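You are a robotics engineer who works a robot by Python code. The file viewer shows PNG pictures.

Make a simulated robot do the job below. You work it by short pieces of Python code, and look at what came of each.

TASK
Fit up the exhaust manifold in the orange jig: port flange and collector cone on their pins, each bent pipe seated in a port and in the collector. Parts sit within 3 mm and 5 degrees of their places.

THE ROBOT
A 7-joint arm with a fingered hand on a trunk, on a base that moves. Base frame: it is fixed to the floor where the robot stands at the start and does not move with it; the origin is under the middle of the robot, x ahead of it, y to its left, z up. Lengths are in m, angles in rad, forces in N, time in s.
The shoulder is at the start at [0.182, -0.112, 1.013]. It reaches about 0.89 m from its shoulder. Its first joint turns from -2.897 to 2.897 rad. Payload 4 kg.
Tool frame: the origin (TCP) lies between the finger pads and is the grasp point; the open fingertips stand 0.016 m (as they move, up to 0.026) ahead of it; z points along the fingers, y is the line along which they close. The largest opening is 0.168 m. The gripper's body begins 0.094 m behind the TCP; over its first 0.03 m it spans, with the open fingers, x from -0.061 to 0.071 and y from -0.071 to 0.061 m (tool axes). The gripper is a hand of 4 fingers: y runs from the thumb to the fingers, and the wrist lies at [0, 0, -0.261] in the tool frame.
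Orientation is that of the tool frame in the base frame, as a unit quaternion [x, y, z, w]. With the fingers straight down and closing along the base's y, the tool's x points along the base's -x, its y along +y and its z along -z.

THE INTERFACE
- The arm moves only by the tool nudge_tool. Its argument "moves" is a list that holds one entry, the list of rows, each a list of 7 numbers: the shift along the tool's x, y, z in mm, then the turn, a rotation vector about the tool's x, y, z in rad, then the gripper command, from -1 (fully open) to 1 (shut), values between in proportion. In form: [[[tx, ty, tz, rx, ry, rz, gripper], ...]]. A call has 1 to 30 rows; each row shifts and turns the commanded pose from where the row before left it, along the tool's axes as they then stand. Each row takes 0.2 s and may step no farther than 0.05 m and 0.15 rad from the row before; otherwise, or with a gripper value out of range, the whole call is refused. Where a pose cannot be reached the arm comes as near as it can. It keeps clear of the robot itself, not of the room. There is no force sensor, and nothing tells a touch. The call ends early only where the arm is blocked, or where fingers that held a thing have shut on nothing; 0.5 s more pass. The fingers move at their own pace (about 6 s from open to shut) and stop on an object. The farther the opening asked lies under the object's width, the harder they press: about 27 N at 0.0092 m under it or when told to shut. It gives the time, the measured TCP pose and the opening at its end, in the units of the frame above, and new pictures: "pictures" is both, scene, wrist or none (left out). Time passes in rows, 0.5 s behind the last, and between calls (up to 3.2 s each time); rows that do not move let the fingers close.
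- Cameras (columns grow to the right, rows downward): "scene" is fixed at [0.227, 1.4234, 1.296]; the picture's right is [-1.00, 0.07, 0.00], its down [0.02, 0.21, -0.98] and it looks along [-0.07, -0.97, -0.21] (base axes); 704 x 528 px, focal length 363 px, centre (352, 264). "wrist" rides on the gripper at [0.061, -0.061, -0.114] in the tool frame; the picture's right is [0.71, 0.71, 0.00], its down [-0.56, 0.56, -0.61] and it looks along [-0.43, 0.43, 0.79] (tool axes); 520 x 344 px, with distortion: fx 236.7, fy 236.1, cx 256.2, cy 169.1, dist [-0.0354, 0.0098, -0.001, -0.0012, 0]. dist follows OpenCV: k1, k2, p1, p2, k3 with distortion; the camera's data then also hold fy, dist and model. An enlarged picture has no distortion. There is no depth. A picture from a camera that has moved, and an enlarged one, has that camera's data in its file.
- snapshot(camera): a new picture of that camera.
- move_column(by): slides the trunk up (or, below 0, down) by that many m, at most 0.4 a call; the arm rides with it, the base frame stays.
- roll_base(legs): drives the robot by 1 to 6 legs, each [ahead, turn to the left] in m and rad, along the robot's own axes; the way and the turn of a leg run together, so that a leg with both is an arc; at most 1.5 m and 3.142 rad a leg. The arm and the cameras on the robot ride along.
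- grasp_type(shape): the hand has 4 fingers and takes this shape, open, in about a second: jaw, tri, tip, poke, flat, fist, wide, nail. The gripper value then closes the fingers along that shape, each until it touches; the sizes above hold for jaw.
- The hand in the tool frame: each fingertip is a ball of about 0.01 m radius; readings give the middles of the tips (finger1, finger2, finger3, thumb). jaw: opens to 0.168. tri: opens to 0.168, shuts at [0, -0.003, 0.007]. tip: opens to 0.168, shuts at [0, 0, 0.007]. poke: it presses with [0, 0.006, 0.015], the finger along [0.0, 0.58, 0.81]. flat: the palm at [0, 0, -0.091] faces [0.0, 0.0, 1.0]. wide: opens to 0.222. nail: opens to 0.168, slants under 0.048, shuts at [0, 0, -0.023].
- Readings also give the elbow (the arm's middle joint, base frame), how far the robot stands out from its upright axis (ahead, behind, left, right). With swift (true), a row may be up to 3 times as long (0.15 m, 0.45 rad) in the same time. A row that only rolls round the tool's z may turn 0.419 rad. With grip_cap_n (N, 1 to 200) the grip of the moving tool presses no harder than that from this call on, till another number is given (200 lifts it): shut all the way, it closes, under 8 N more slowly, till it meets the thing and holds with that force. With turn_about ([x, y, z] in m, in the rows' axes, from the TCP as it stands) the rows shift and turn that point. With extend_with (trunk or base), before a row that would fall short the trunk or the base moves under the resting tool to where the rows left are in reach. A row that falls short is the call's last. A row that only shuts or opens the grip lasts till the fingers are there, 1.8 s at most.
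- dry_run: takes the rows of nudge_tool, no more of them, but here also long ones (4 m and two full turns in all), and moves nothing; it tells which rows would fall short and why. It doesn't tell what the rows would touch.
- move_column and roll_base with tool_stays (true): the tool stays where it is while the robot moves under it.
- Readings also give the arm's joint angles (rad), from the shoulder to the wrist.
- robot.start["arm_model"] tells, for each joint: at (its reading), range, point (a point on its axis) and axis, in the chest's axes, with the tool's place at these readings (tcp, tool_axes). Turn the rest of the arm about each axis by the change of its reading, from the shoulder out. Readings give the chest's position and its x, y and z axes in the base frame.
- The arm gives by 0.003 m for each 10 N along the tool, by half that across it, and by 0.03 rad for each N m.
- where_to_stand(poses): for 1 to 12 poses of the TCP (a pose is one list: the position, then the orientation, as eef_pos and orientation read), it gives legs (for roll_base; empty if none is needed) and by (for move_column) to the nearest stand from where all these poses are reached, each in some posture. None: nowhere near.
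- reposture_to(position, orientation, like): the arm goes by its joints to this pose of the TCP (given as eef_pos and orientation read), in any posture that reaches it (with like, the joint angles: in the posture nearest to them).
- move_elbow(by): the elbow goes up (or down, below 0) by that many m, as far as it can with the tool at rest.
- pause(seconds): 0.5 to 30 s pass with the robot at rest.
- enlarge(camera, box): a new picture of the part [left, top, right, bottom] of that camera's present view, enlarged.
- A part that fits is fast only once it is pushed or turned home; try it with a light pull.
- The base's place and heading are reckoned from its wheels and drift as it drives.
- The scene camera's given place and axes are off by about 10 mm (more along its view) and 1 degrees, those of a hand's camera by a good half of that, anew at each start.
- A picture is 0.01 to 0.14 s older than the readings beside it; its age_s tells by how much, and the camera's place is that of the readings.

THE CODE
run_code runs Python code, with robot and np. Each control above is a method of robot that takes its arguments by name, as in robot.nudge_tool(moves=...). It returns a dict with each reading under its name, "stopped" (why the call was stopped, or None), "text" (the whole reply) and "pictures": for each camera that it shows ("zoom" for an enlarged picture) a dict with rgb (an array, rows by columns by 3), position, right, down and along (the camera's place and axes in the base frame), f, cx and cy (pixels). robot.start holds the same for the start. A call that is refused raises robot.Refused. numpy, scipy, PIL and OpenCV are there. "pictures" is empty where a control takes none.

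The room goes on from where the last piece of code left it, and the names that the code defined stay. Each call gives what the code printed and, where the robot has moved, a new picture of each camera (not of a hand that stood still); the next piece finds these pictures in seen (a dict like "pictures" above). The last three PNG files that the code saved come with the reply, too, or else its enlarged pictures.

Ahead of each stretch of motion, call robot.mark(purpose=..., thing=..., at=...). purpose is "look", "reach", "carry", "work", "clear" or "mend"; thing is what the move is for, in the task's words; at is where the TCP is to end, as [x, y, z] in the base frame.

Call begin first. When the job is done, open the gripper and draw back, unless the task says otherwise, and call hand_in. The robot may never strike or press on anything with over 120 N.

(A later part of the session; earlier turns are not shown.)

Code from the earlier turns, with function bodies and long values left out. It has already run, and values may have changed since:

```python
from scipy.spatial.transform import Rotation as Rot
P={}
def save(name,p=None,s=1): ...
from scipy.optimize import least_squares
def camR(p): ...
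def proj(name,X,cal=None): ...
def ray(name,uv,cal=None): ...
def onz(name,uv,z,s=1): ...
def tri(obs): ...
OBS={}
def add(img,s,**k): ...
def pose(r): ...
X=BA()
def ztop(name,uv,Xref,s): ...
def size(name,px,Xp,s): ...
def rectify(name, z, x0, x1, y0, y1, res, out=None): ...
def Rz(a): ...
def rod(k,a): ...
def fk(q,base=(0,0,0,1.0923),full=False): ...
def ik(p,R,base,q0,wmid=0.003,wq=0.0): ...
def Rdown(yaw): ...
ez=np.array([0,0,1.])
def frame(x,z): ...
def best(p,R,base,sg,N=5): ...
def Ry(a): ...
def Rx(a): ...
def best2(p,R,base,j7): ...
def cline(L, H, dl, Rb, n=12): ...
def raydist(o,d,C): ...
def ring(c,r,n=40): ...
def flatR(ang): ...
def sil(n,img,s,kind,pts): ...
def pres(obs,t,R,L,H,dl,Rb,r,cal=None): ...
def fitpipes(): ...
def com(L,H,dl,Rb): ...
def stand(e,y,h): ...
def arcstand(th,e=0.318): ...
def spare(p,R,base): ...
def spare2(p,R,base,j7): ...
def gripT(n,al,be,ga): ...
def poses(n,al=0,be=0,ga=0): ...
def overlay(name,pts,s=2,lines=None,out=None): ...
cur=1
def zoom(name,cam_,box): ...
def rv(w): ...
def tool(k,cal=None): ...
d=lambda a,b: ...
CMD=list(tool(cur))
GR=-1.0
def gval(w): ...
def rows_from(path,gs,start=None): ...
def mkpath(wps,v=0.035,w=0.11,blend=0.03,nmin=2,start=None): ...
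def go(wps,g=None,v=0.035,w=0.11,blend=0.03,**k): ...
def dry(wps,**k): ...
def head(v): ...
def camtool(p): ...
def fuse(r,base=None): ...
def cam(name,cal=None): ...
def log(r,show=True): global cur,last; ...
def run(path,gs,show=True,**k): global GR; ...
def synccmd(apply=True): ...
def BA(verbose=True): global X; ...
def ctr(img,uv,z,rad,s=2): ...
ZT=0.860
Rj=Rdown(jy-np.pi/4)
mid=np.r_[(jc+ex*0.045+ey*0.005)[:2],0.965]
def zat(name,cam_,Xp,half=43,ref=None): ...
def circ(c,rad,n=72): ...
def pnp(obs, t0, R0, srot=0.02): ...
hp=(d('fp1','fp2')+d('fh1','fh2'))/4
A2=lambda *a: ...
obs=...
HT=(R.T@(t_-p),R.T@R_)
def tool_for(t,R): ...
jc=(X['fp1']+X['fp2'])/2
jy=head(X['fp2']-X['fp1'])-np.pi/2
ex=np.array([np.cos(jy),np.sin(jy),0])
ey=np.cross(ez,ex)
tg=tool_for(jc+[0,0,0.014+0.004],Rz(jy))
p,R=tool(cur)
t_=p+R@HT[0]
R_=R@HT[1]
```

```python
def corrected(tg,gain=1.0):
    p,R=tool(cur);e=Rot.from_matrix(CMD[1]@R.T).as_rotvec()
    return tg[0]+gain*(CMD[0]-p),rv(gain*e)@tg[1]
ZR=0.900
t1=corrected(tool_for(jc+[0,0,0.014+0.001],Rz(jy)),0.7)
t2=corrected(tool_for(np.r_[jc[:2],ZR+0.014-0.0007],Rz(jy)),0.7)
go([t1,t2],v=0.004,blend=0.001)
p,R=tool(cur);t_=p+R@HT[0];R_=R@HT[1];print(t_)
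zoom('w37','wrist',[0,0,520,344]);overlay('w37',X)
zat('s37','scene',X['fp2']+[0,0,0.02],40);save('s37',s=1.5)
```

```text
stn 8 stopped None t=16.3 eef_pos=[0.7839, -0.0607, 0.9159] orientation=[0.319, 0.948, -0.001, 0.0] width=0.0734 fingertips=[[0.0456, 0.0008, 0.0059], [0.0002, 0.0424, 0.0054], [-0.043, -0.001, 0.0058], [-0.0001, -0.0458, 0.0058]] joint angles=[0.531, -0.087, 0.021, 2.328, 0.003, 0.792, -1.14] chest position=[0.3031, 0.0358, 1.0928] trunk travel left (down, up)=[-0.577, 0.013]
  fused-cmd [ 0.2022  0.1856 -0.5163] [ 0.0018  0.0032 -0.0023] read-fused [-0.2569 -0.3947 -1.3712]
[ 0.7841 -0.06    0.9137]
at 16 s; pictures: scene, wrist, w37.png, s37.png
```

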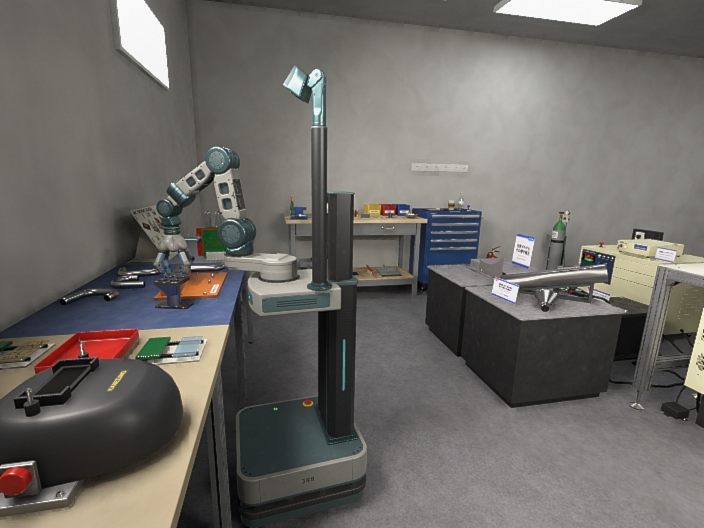

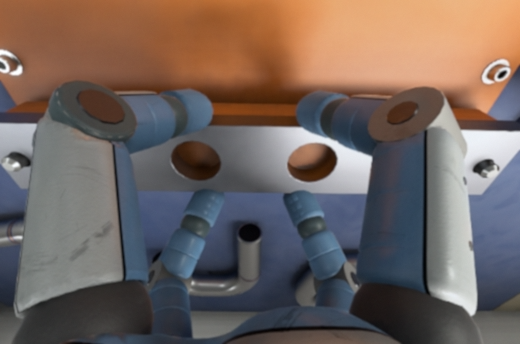

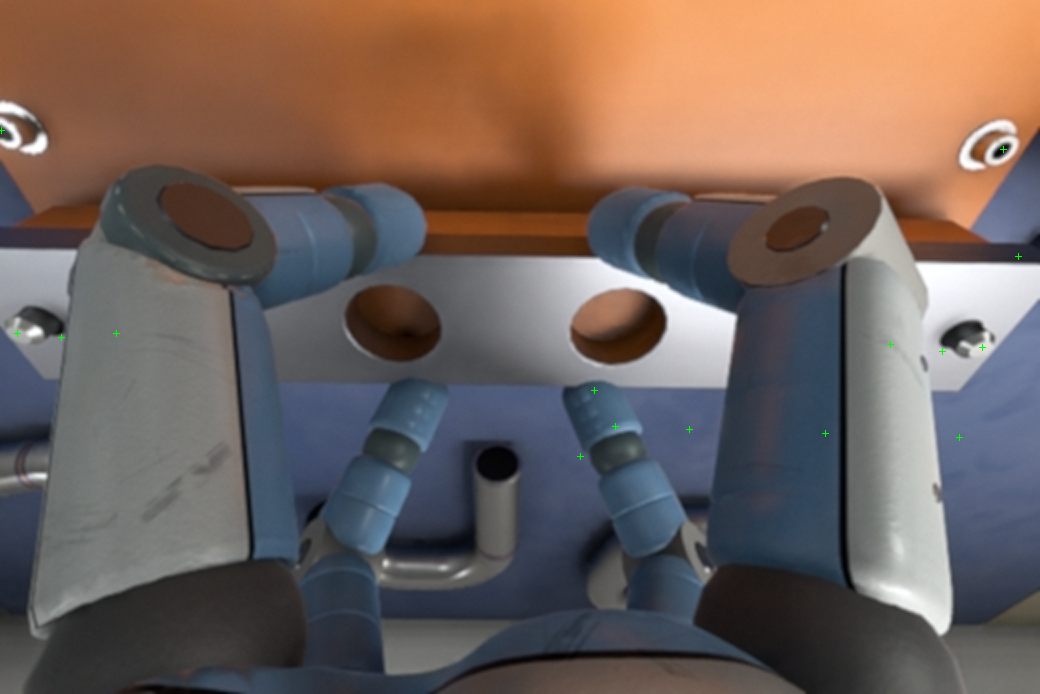

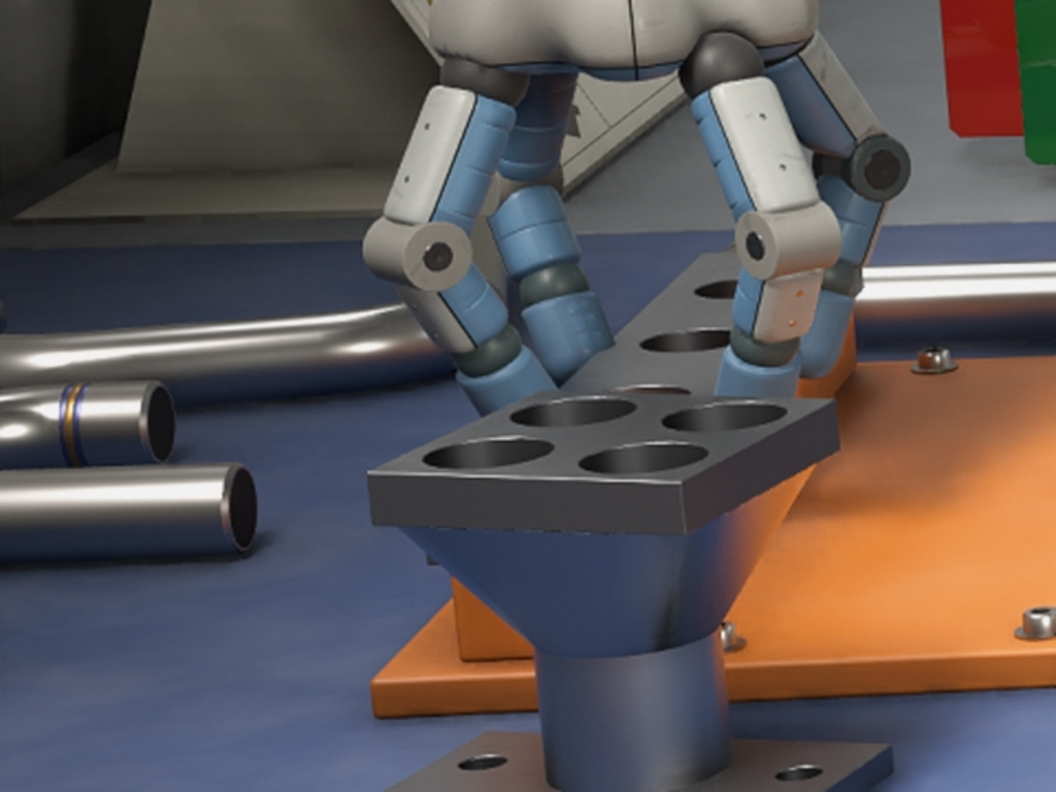

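```python
ccen=np.mean([X[n] for n in ('c1','c2','c3','c4')],0);cy=head((X['cb1']-X['cb2'])+(X['c1']+X['c3']-X['c2']-X['c4']));print(ccen,cy,(X['cb1']+X['cb2'])/2,head(X['cb1']-X['cb2']))
robot.mark(purpose='clear',thing='port flange',at=[float(CMD[0][0]),float(CMD[0][1]),0.97])
hov=(np.r_[ccen[:2],1.005],Rdown(cy))
wps=[(CMD[0]+[0,0,0.045],CMD[1]),(np.r_[0.765,0.0,1.012],Rdown(-0.5)),hov]
dry(wps)
run([tuple(CMD)],[gval(0.104)])
robot.mark(purpose='reach',thing='collector cone',at=[float(ccen[0]),float(ccen[1]),0.957])
go(wps,blend=0.025)
zoom('w40','wrist',[150,20,370,200]);overlay('w40',X)
print({n:proj('w40',X[n])*2 for n in ('c1','c2','c3','c4','cb1','cb2')})
```

```text
[0.7061 0.176  0.9578] -0.12739390075687218 [0.7062 0.1759 0.868 ] -0.12606153142214357
11 every row is in reach
fingertips at the last pose, as now bent (base frame): [[0.662, 0.182, 0.999], [0.712, 0.219, 0.999], [0.749, 0.17, 0.999], [0.701, 0.131, 0.999]]
stn 9 stopped None t=17.6 eef_pos=[0.7841, -0.0606, 0.9157] orientation=[0.318, 0.948, -0.002, 0.0] width=0.1042 fingertips=[[0.0618, 0.0001, 0.0066], [-0.0004, 0.0618, 0.0056], [-0.062, -0.001, 0.0061], [-0.0005, -0.0621, 0.0058]] joint angles=[0.531, -0.089, 0.023, 2.328, 0.007, 0.789, -1.143] chest position=[0.3027, 0.034, 1.0916] trunk travel left (down, up)=[-0.577, 0.013]
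  fused-cmd [ 0.4945 -0.2544 -0.9863] [-0.0009  0.0031 -0.0002] read-fused [-0.3493  0.1453 -1.1011]
stn 10 stopped None t=20.3 eef_pos=[0.7054, 0.1762, 1.0023] orientation=[0.067, 0.998, -0.001, 0.001] width=0.1041 fingertips=[[0.0618, 0.0001, 0.0066], [-0.0004, 0.0618, 0.0056], [-0.062, -0.001, 0.0061], [0.0002, -0.0618, 0.0069]] joint angles=[0.051, -0.325, -0.405, 2.395, 0.01, 1.15, -0.946] chest position=[0.3026, 0.034, 1.0916] trunk travel left (down, up)=[-0.577, 0.013]
  fused-cmd [ 0.3547 -0.6497 -2.0654] [-0.0027 -0.003  -0.0056] read-fused [-1.0365  0.8682 -0.6346]
{'c1': array([356.261 , 423.5686]), 'c2': array([501.6425, 283.1314]), 'c3': array([500.8808, 542.1644]), 'c4': array([645.4672, 426.5969]), 'cb1': array([402.3875, 364.0965]), 'cb2': array([620.1299, 148.6272])}
at 20 s; pictures: scene, wrist, w40.png
```

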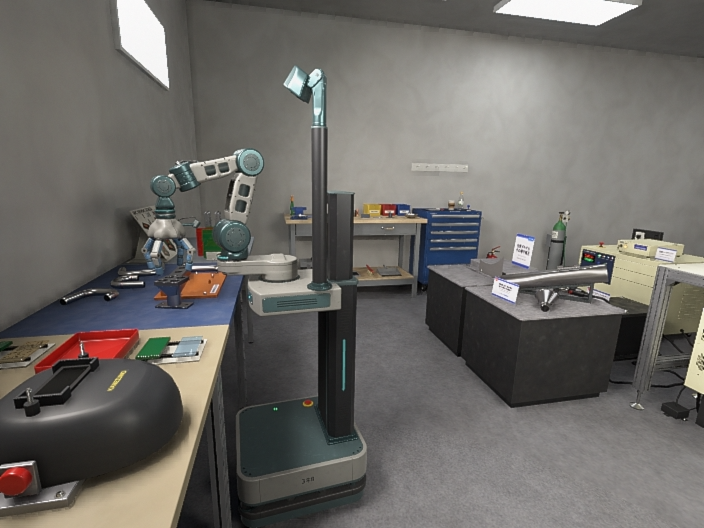

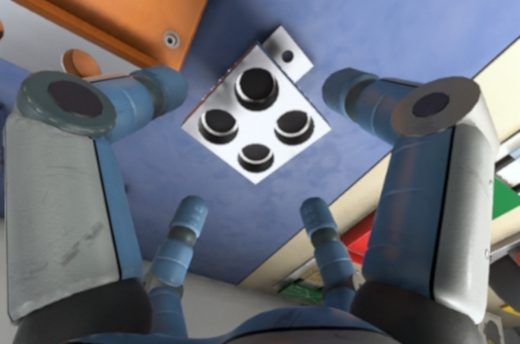

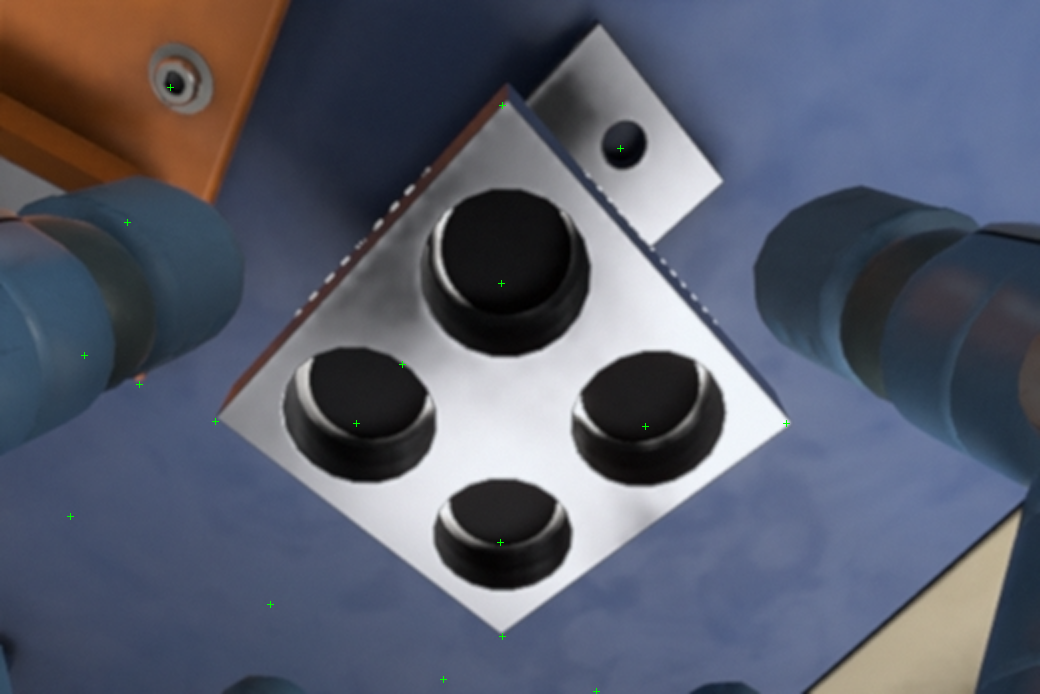

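```python
for n,uv in dict(c1=(359,414.5),c2=(505.5,272.5),c3=(503,534.5),c4=(648.5,418)).items(): OBS[n]['w40']=ctr('w40',uv,X[n][2],0.015)
add('w40',2,cb2=(624.5,144.5),ct1=(217,417),ct2=(506,100),ct3=(502,634),ct4=(791,423),sc4=(174,83))
BA()
ccen=np.mean([X[n] for n in ('c1','c2','c3','c4')],0);cy=head((X['cb1']-X['cb2'])+(X['c1']+X['c3']-X['c2']-X['c4']));print(ccen,cy,(X['cb1']+X['cb2'])/2,head(X['cb1']-X['cb2']),d('cb1','cb2'),d('cp1','cp2'))
CM={n:Rz(cy).T@(X[n]-ccen) for n in ('c1','c2','c3','c4','cb1','cb2','ct1','ct2','ct3','ct4')};print(CM)
tg=corrected((np.r_[ccen[:2],ccen[2]-0.0005],Rdown(cy)),0.6)
path=mkpath([tg],v=0.02)
run(path+[tg,tg],[GR]*(len(path)+1)+[1.0])
zoom('w41','wrist',[130,20,390,240]);overlay('w41',X)
zat('s41','scene',ccen,45);save('s41',s=1.5)
```

```text
cost 46.828867381081345 180 {'s': array([ 0.0204, -0.0014,  0.023 , -0.0131,  0.0129, -0.0159]), 'w': array([ 0.0004, -0.0022,  0.0034, -0.0099,  0.0069, -0.0108])} 
sd [0.003  0.0014 0.0025 0.0008 0.0019 0.0013 0.0007 0.0005 0.0005 0.0012 0.0016 0.0018] [0.0011 0.0013 0.0007]
{2: array([-0.0007, -0.0002, -0.0001, -0.0002,  0.0003, -0.0002]), 3: array([ 0.0002,  0.    ,  0.0006, -0.    ,  0.    ,  0.0002]), 6: array([ 0.0001,  0.0001, -0.0007,  0.0003, -0.0001, -0.0007]), 10: array([ 0.0005,  0.    ,  0.0001, -0.0003, -0.0004,  0.0006])}
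  big s2 jB 1.8900367797099031
  big s2 jC 1.6059500763811563
  big w11 r3 1.6485525167289026
[0.7056 0.1757 0.9577] -0.1268690242713674 [0.7057 0.1758 0.8678] -0.1261891301985505 0.08385823514761911 0.08407171008240748
{'c1': array([ 0.0198, -0.0201,  0.    ]), 'c2': array([-0.02  , -0.0199,  0.    ]), 'c3': array([ 0.02,  0.02, -0.  ]), 'c4': array([-0.0199,  0.0199, -0.    ]), 'cb1': array([ 0.0421,  0.0001, -0.0899]), 'cb2': array([-0.0418,  0.0001, -0.0899]), 'ct1': array([ 0.0394, -0.0397, -0.0002]), 'ct2': array([-0.0397, -0.0398,  0.    ]), 'ct3': array([0.0392, 0.0396, 0.0002]), 'ct4': array([-0.0398,  0.0393, -0.    ])}
stn 11 stopped None t=23.1 eef_pos=[0.7042, 0.1751, 0.9585] orientation=[0.064, 0.998, 0.001, 0.0] width=0.0745 fingertips=[[0.0457, 0.0, 0.0062], [0.0003, 0.0459, 0.0061], [-0.0471, -0.0003, 0.0062], [0.0001, -0.0465, 0.0058]] joint angles=[0.054, -0.323, -0.333, 2.51, -0.005, 0.963, -0.944] chest position=[0.3027, 0.034, 1.0916] trunk travel left (down, up)=[-0.577, 0.013]
  fused-cmd [-0.8202 -0.6894 -0.6536] [ 0.0011 -0.0021 -0.003 ] read-fused [-0.0492 -0.2525  0.7275]
at 23 s; pictures: scene, wrist, w41.png, s41.png
```

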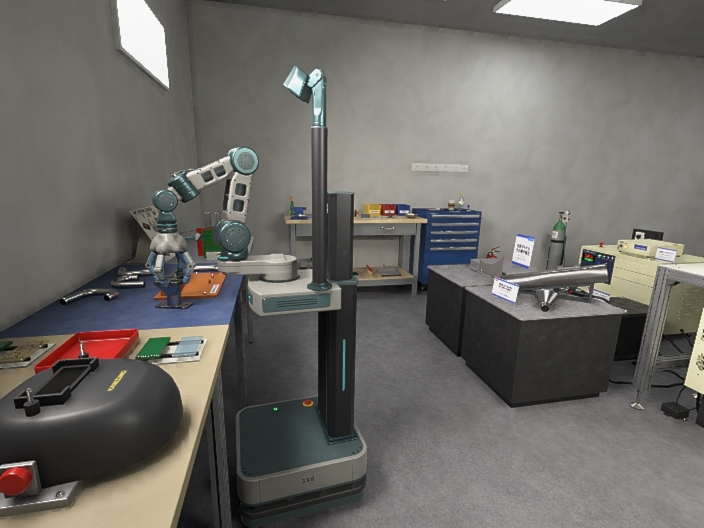

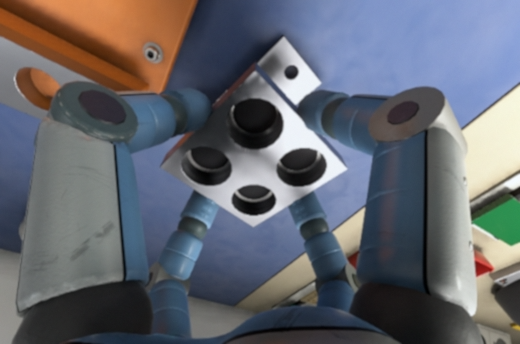

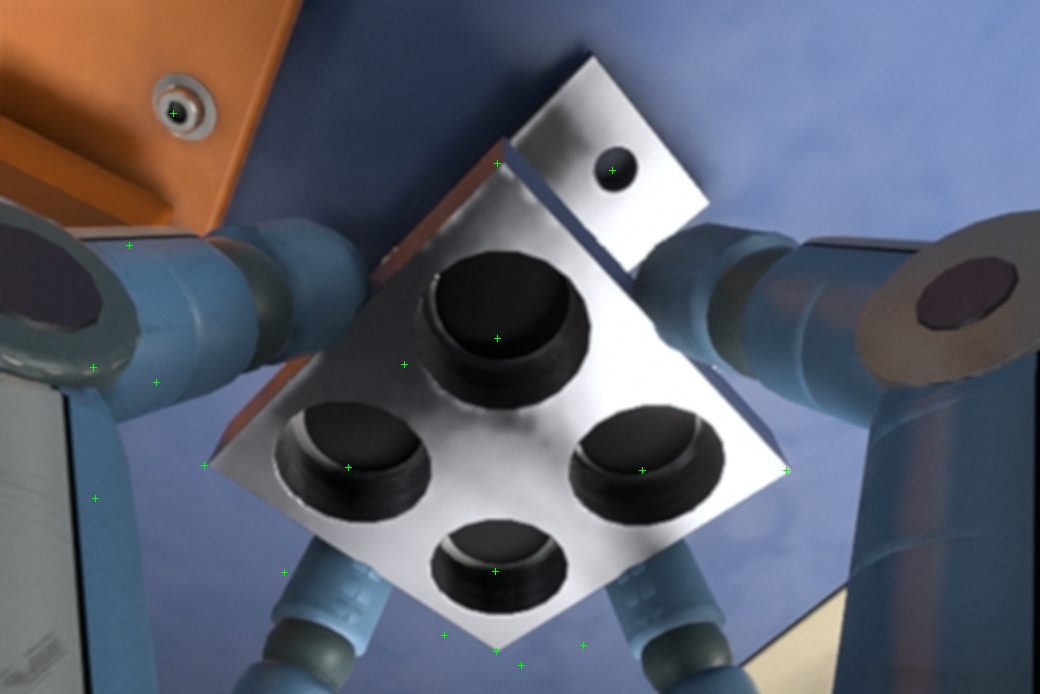

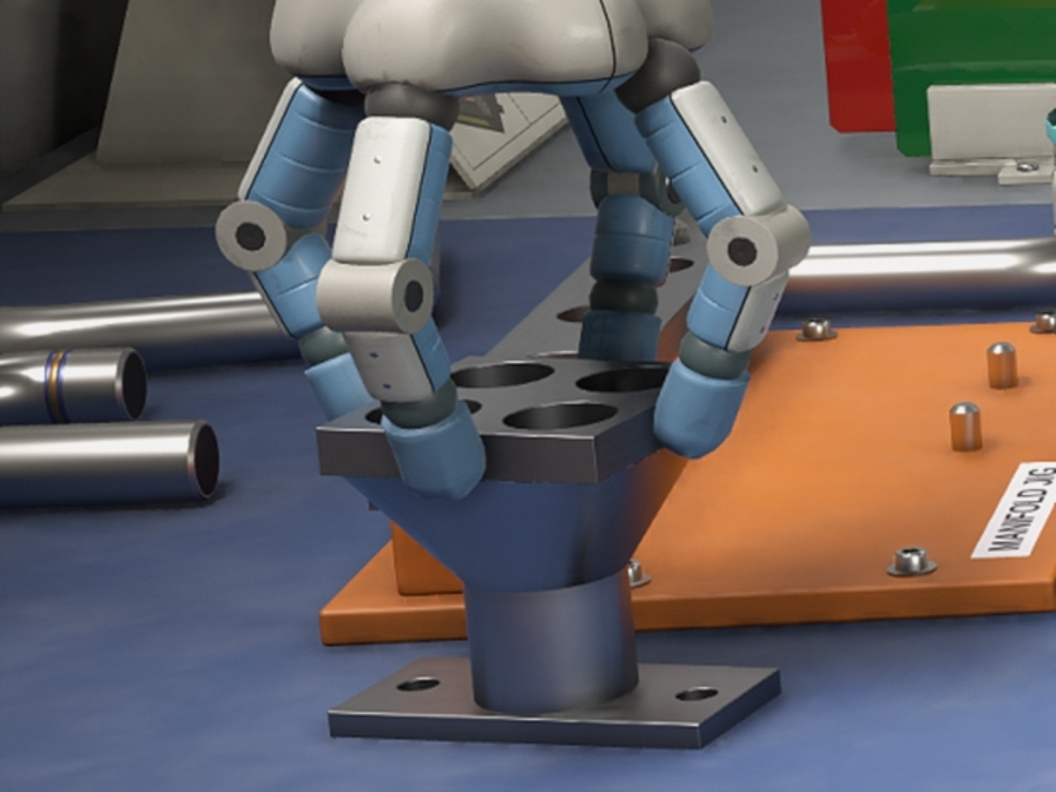

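```python
p,R=tool(cur);HT=(R.T@(ccen-p),R.T@Rz(cy))
cc=(X['cp1']+X['cp2'])/2;jc=(X['fp1']+X['fp2'])/2;jy=head(X['fp2']-X['fp1'])-np.pi/2;ex=np.array([np.cos(jy),np.sin(jy),0]);ey=np.cross(ez,ex)
print(cc,jy,head(X['cp2']-X['cp1'])-np.pi/2)
CH=ccen[2]-ZT;Rc=Rz(jy-np.pi/2)
tg=tool_for(cc+[0,0,CH+0.012],Rc)
robot.mark(purpose='carry',thing='collector cone',at=[float(cc[0]),float(cc[1]),0.968])
wps=[(CMD[0]+[-0.005,0,0.072],CMD[1]),(np.r_[0.672,0.05,1.03],Rz(-0.6)@CMD[1]),(np.r_[tg[0][:2]+[0,0.015],1.022],tg[1]),tg]
dry(wps,v=0.028)
go(wps,v=0.028,blend=0.02)
zoom('w42','wrist',[130,20,390,240]);overlay('w42',X)
zat('s42','scene',cc+[0,0,0.05],36);overlay('s42',X,s=1.5)
zoom('w43','wrist',[0,0,520,344]);overlay('w43',X)
```

```text
[ 0.6632 -0.1072  0.8871] 0.13210922103778966 0.13357375639356706
17 every row is in reach
fingertips at the last pose, as now bent (base frame): [[0.656, -0.06, 0.991], [0.708, -0.1, 0.991], [0.668, -0.152, 0.99], [0.617, -0.112, 0.99]]
stn 12 stopped None t=27.0 eef_pos=[0.6634, -0.1044, 0.9958] orientation=[0.658, 0.753, 0.0, 0.0] width=0.0745 fingertips=[[0.0459, 0.0001, 0.0071], [0.0003, 0.0459, 0.0061], [-0.0471, -0.0003, 0.0062], [0.0001, -0.0465, 0.0058]] joint angles=[0.651, 0.093, -0.539, 2.512, 0.0, 1.169, -0.651] chest position=[0.3028, 0.0339, 1.0912] trunk travel left (down, up)=[-0.577, 0.013]
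  fused-cmd [ 1.2569  0.5695 -0.8667] [-0.0005  0.0031  0.0022] read-fused [-0.4151  1.0218 -0.2543]
at 27 s; pictures: scene, wrist, w42.png, s42.png, w43.png
```

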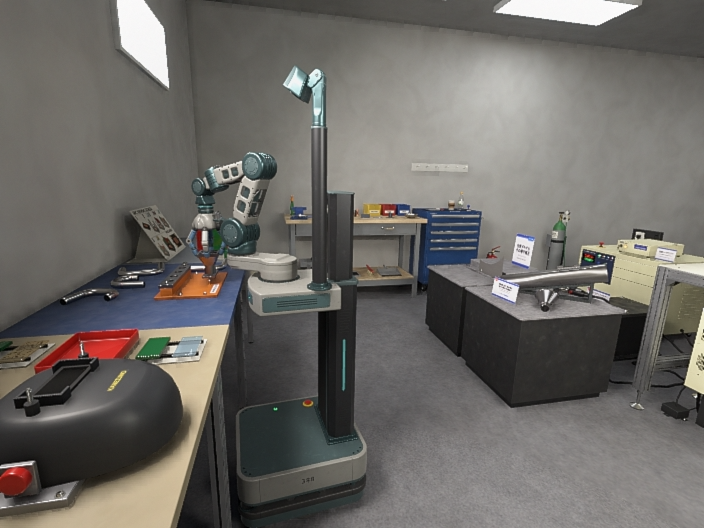

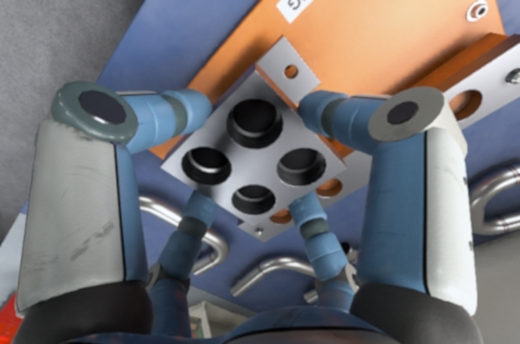

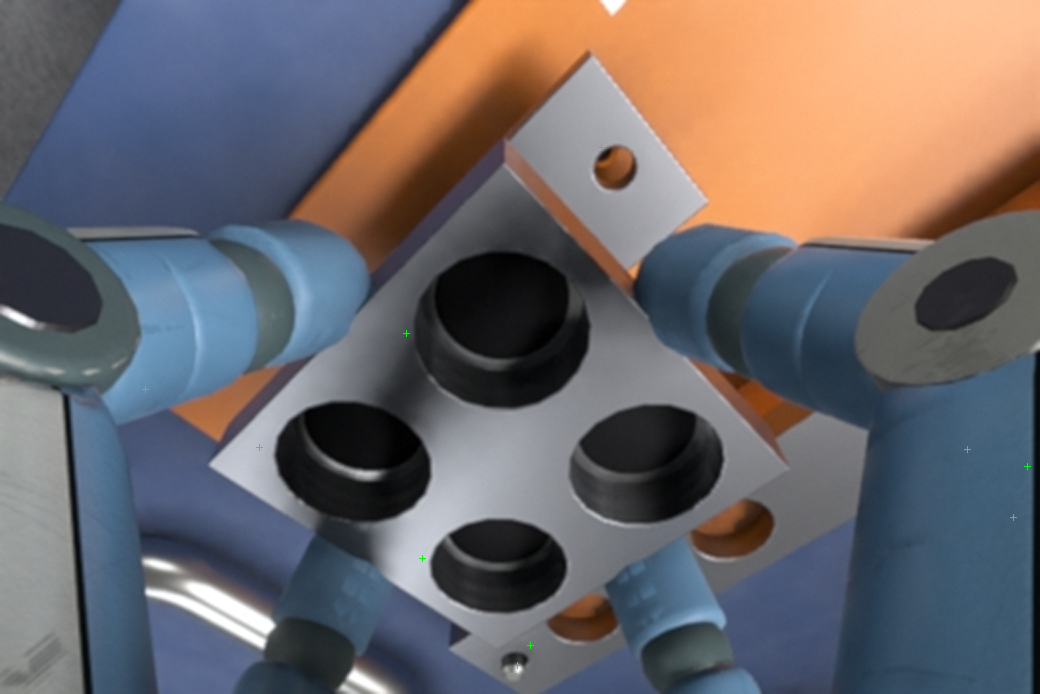

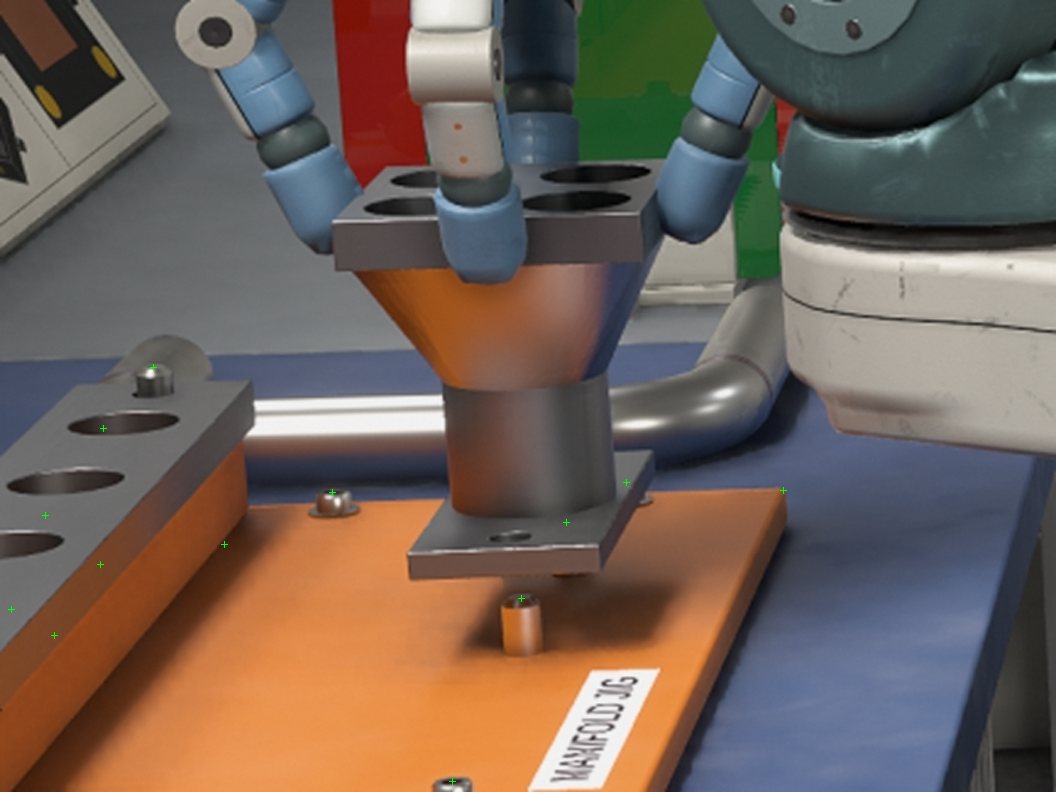

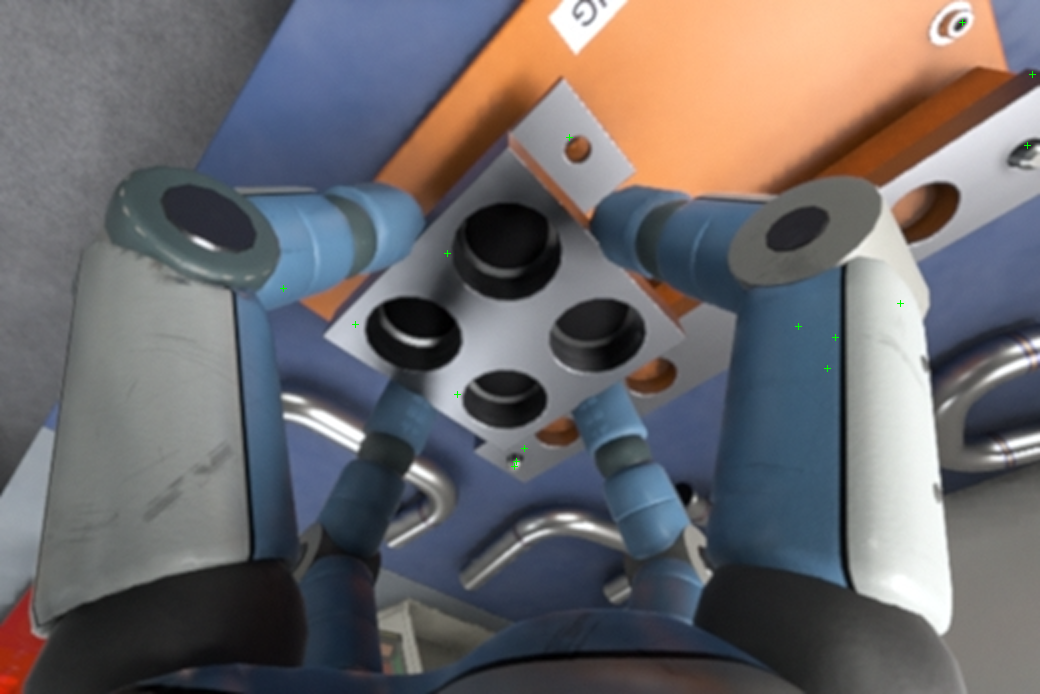

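```python
add('w43',2,sc4=(958.5,24));add('w42',2,fp1=(514,669))
BA()
cc=(X['cp1']+X['cp2'])/2
obs=[('w42',CM[n],rad,A2(*uv)) for n,rad,uv in [('c1',.015,(353,461)),('c2',.015,(502.5,330)),('c3',.015,(499,565.5)),('c4',.015,(646.5,464)),('cb2',.0065,(615,167)),('ct1',0,(208,464)),('ct4',0,(790,467))]]
obs+=[('s42',CM[n],rad,np.array(uv)/1.5) for n,rad,uv in [('cb2',.0065,(510,537)),('c2',.015,(576,201)),('c1',.015,(595,173.5))]]
p,R=tool(cur)
t_,R_=pnp(obs,p+R@HT[0],R@HT[1],0.01);HT=(R.T@(t_-p),R.T@R_)
print([(t_+R_@(CM[m]-[0,0,.008])-X[n])*1000 for m,n in(('cb1','cp1'),('cb2','cp2'))])
print(ztop('s42',(523,652),X['cp2'],1.5),X['jA'])
```

```text
cost 51.7871625963174 184 {'s': array([ 0.0206, -0.0016,  0.0224, -0.0133,  0.013 , -0.016 ]), 'w': array([ 0.0003, -0.0022,  0.0032, -0.01  ,  0.0071, -0.0106])} 
sd [0.0029 0.0014 0.0023 0.0008 0.0018 0.0012 0.0006 0.0005 0.0004 0.0012 0.0015 0.0017] [0.0011 0.0013 0.0007]
{3: array([ 0.0002,  0.    ,  0.0005, -0.    ,  0.    ,  0.0002]), 6: array([ 0.0002,  0.0001, -0.0011,  0.0003, -0.0002, -0.0008]), 10: array([ 0.0005,  0.    , -0.    , -0.0004, -0.0004,  0.0006]), 12: array([-0.    ,  0.    ,  0.0009, -0.    , -0.0004,  0.0002])}
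  big s2 jB 1.8448240644406584
  big s2 jC 1.5059469664028182
  big w11 r3 1.5320804501875198
pnp [ 0.0007  0.0003 -0.0017  0.0016  0.0007  0.0036] [ 0.5542 -0.6151 -0.7809 -0.1521  0.3247 -0.7289 -0.6746 -0.8299 -0.4418  0.9193  2.0855 -0.9232 -1.4349 -0.6037 -0.1949 -1.4159 -1.1366 -1.3665
  0.064  -0.9735]
[array([ 2.0039,  1.2055, 10.3578]), array([ 1.6056,  0.8759, 10.4969])]
0.8714534196691788 [ 0.6328 -0.2516  0.8701]
at 27 s; pictures: none, as the robot has not moved
```

```python
ZP=0.8705
t1=corrected(tool_for(cc+[0,0,CH+0.003],Rc));t2=corrected(tool_for(np.r_[cc[:2],ZP+CH-0.001],Rc))
go([t1,t2],v=0.005,blend=0.001)
p,R=tool(cur);print(p+R@HT[0],cc)
zoom('w44','wrist',[130,20,390,240]);overlay('w44',X)
zat('s44','scene',cc+[0,0,0.05],36);save('s44',s=1.5)
```

```text
stn 13 stopped None t=28.7 eef_pos=[0.6596, -0.1057, 0.97] orientation=[0.66, 0.751, 0.005, 0.003] width=0.0745 fingertips=[[0.0458, -0.0002, 0.0064], [0.0003, 0.0459, 0.0061], [-0.0464, -0.0003, 0.0058], [0.0001, -0.0465, 0.0058]] joint angles=[0.435, 0.539, -0.464, 2.56, -0.017, 1.037, -0.86] chest position=[0.3031, 0.0343, 1.092] trunk travel left (down, up)=[-0.577, 0.013]
  fused-cmd [-0.1857 -0.0295  0.878 ] [ 0.0017 -0.0056  0.002 ] read-fused [-0.7553  1.3716  0.1853]
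[ 0.6617 -0.108   0.9681] [ 0.6631 -0.1074  0.8869]
at 29 s; pictures: scene, wrist, w44.png, s44.png
```

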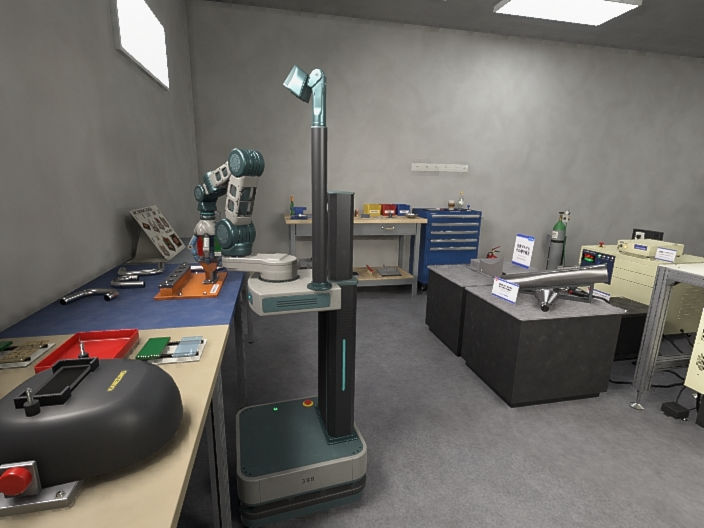

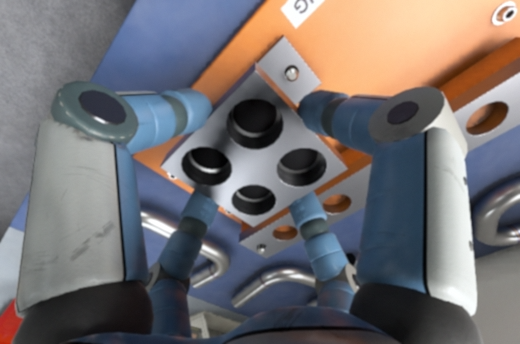

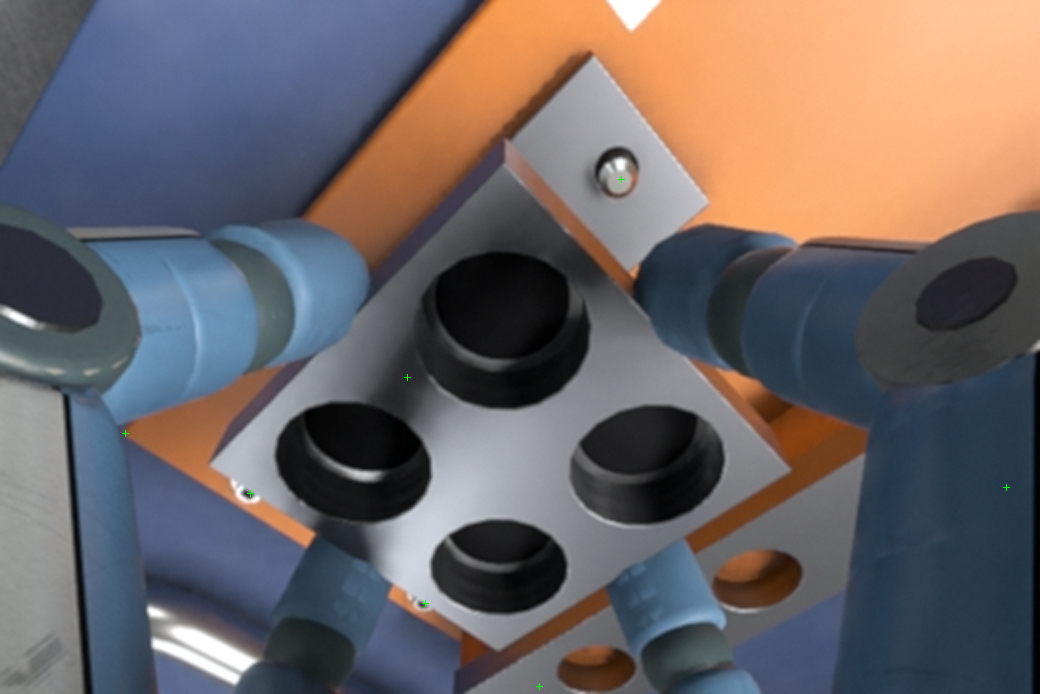

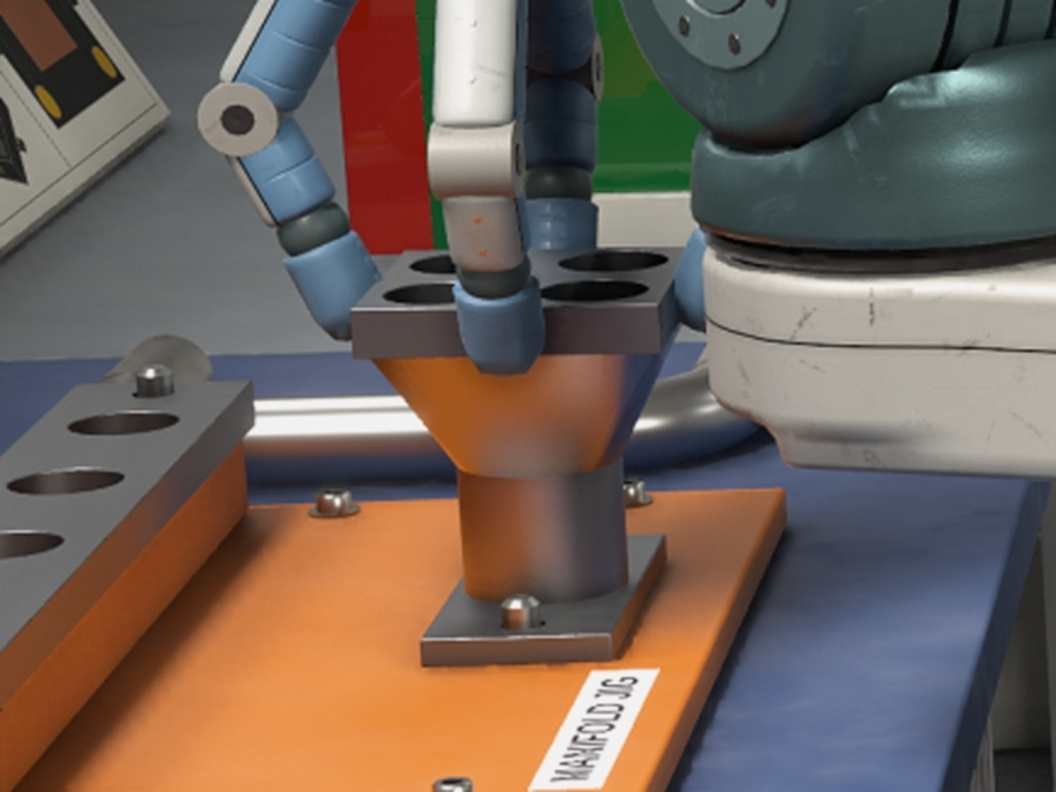

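```python
up=CMD[0]+[0.05,-0.02,0.085]
robot.mark(purpose='clear',thing='collector cone',at=[float(v) for v in up])
path=mkpath([(CMD[0]+[0,0,0.04],CMD[1]),(up,Rz(-0.15)@CMD[1])],v=0.025,blend=0.012)
run([tuple(CMD)]+path,[gval(0.104)]*(len(path)+1))
zoom('w50','wrist',[0,0,520,344]);overlay('w50',X)
zat('s50','scene',np.array([0.73,-0.08,0.93]),44);save('s50',s=1.5)
zat('w51','wrist',cc+[0,0,0.08],85);save('w51',s=2)
```

```text
stn 14 stopped None t=31.5 eef_pos=[0.711, -0.1263, 1.0549] orientation=[0.715, 0.699, 0.004, 0.002] width=0.1035 fingertips=[[0.0611, 0.0004, 0.0073], [-0.0001, 0.0619, 0.0066], [-0.0622, 0.0006, 0.0069], [-0.0003, -0.0611, 0.0053]] joint angles=[0.391, 0.524, -0.328, 2.154, -0.024, 1.309, -0.639] chest position=[0.3025, 0.0341, 1.0919] trunk travel left (down, up)=[-0.577, 0.013]
  fused-cmd [0.4181 0.42   0.2271] [ 0.0025 -0.0027 -0.001 ] read-fused [0.0409 0.3221 0.7362]
at 31 s; pictures: scene, wrist, w50.png, s50.png, w51.png
```

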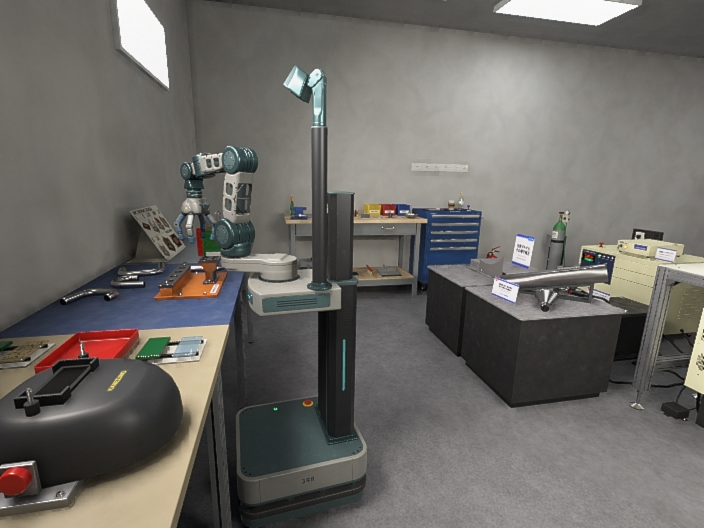

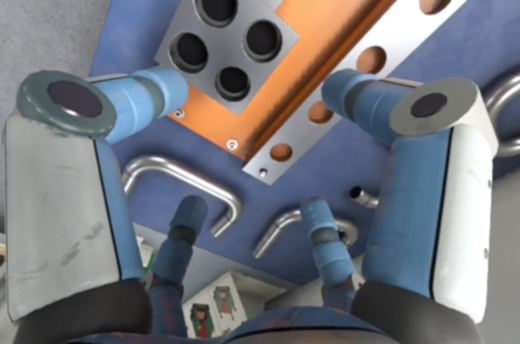

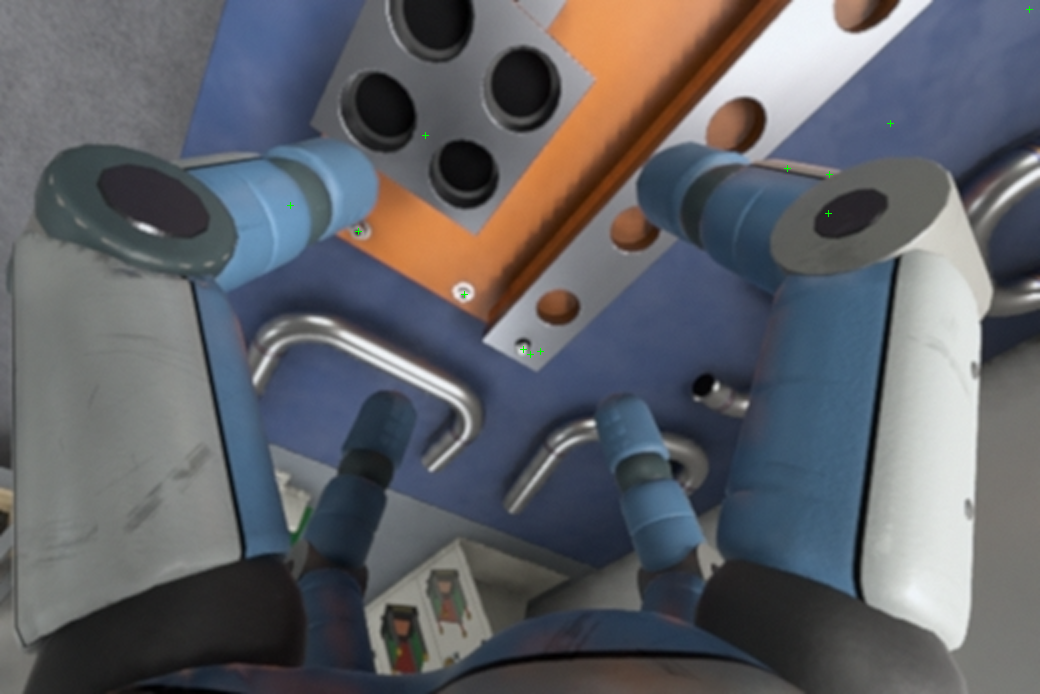

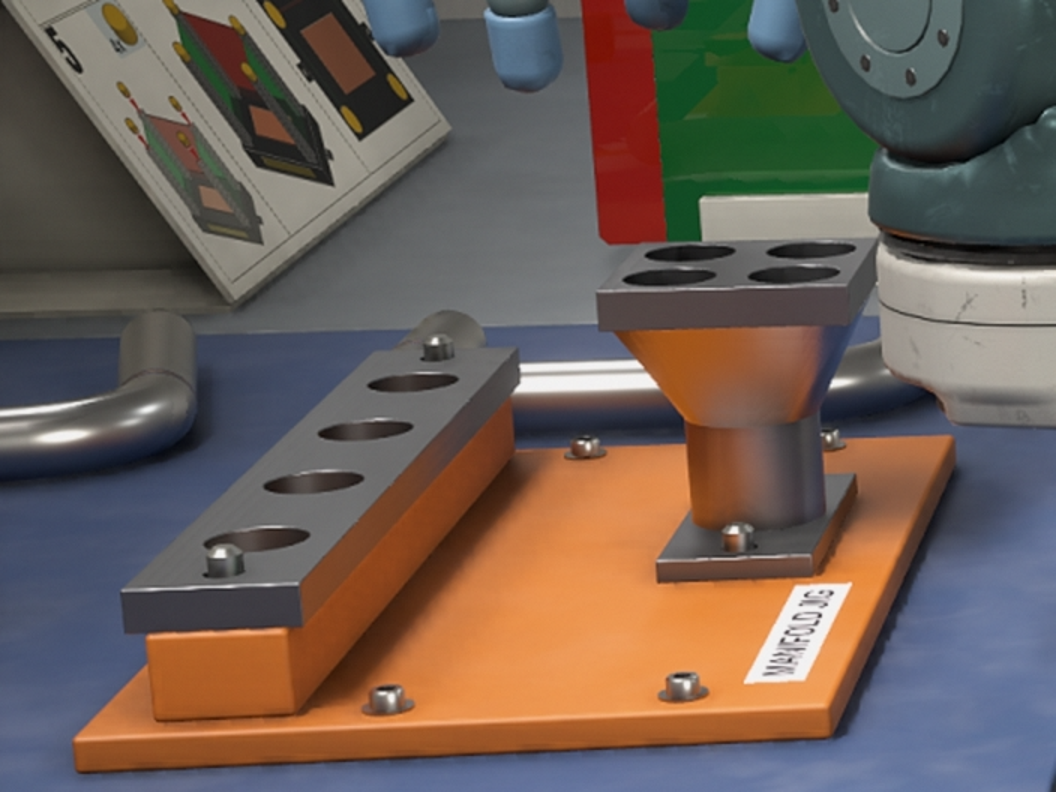

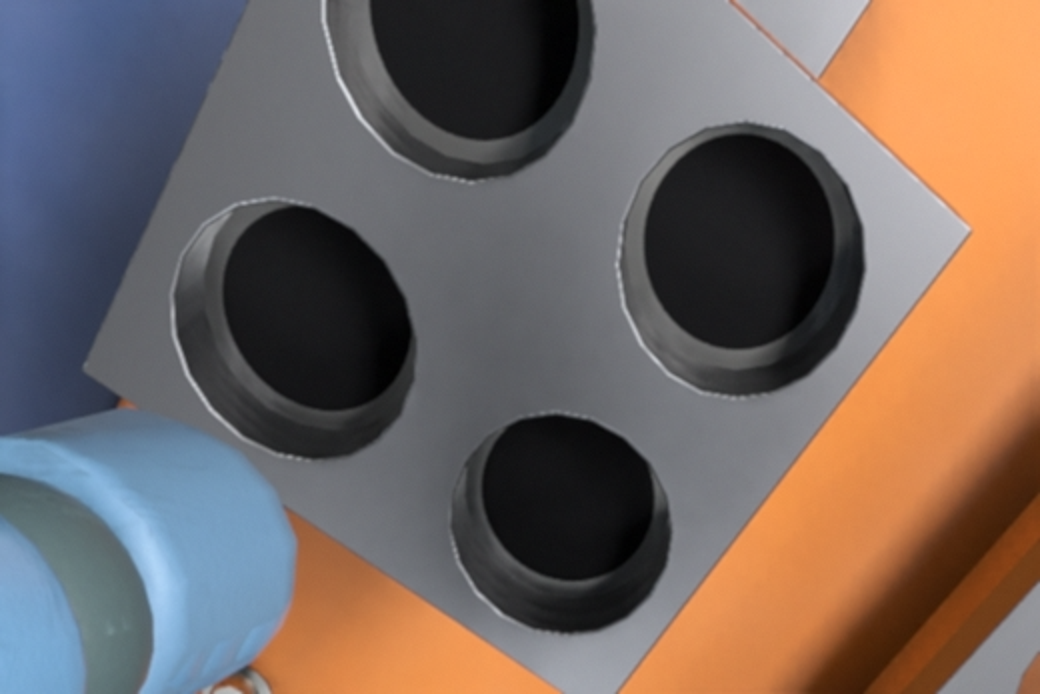

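```python
zoom('w52','wrist',[215,35,395,195]);save('w52',s=2)
zoom('w53','wrist',[112,145,252,245]);zoom('w54','wrist',[243,178,383,270])
save('w53',s=2);save('w54',s=2)
```

```text
at 31 s; pictures: w52.png, w53.png, w54.png
```

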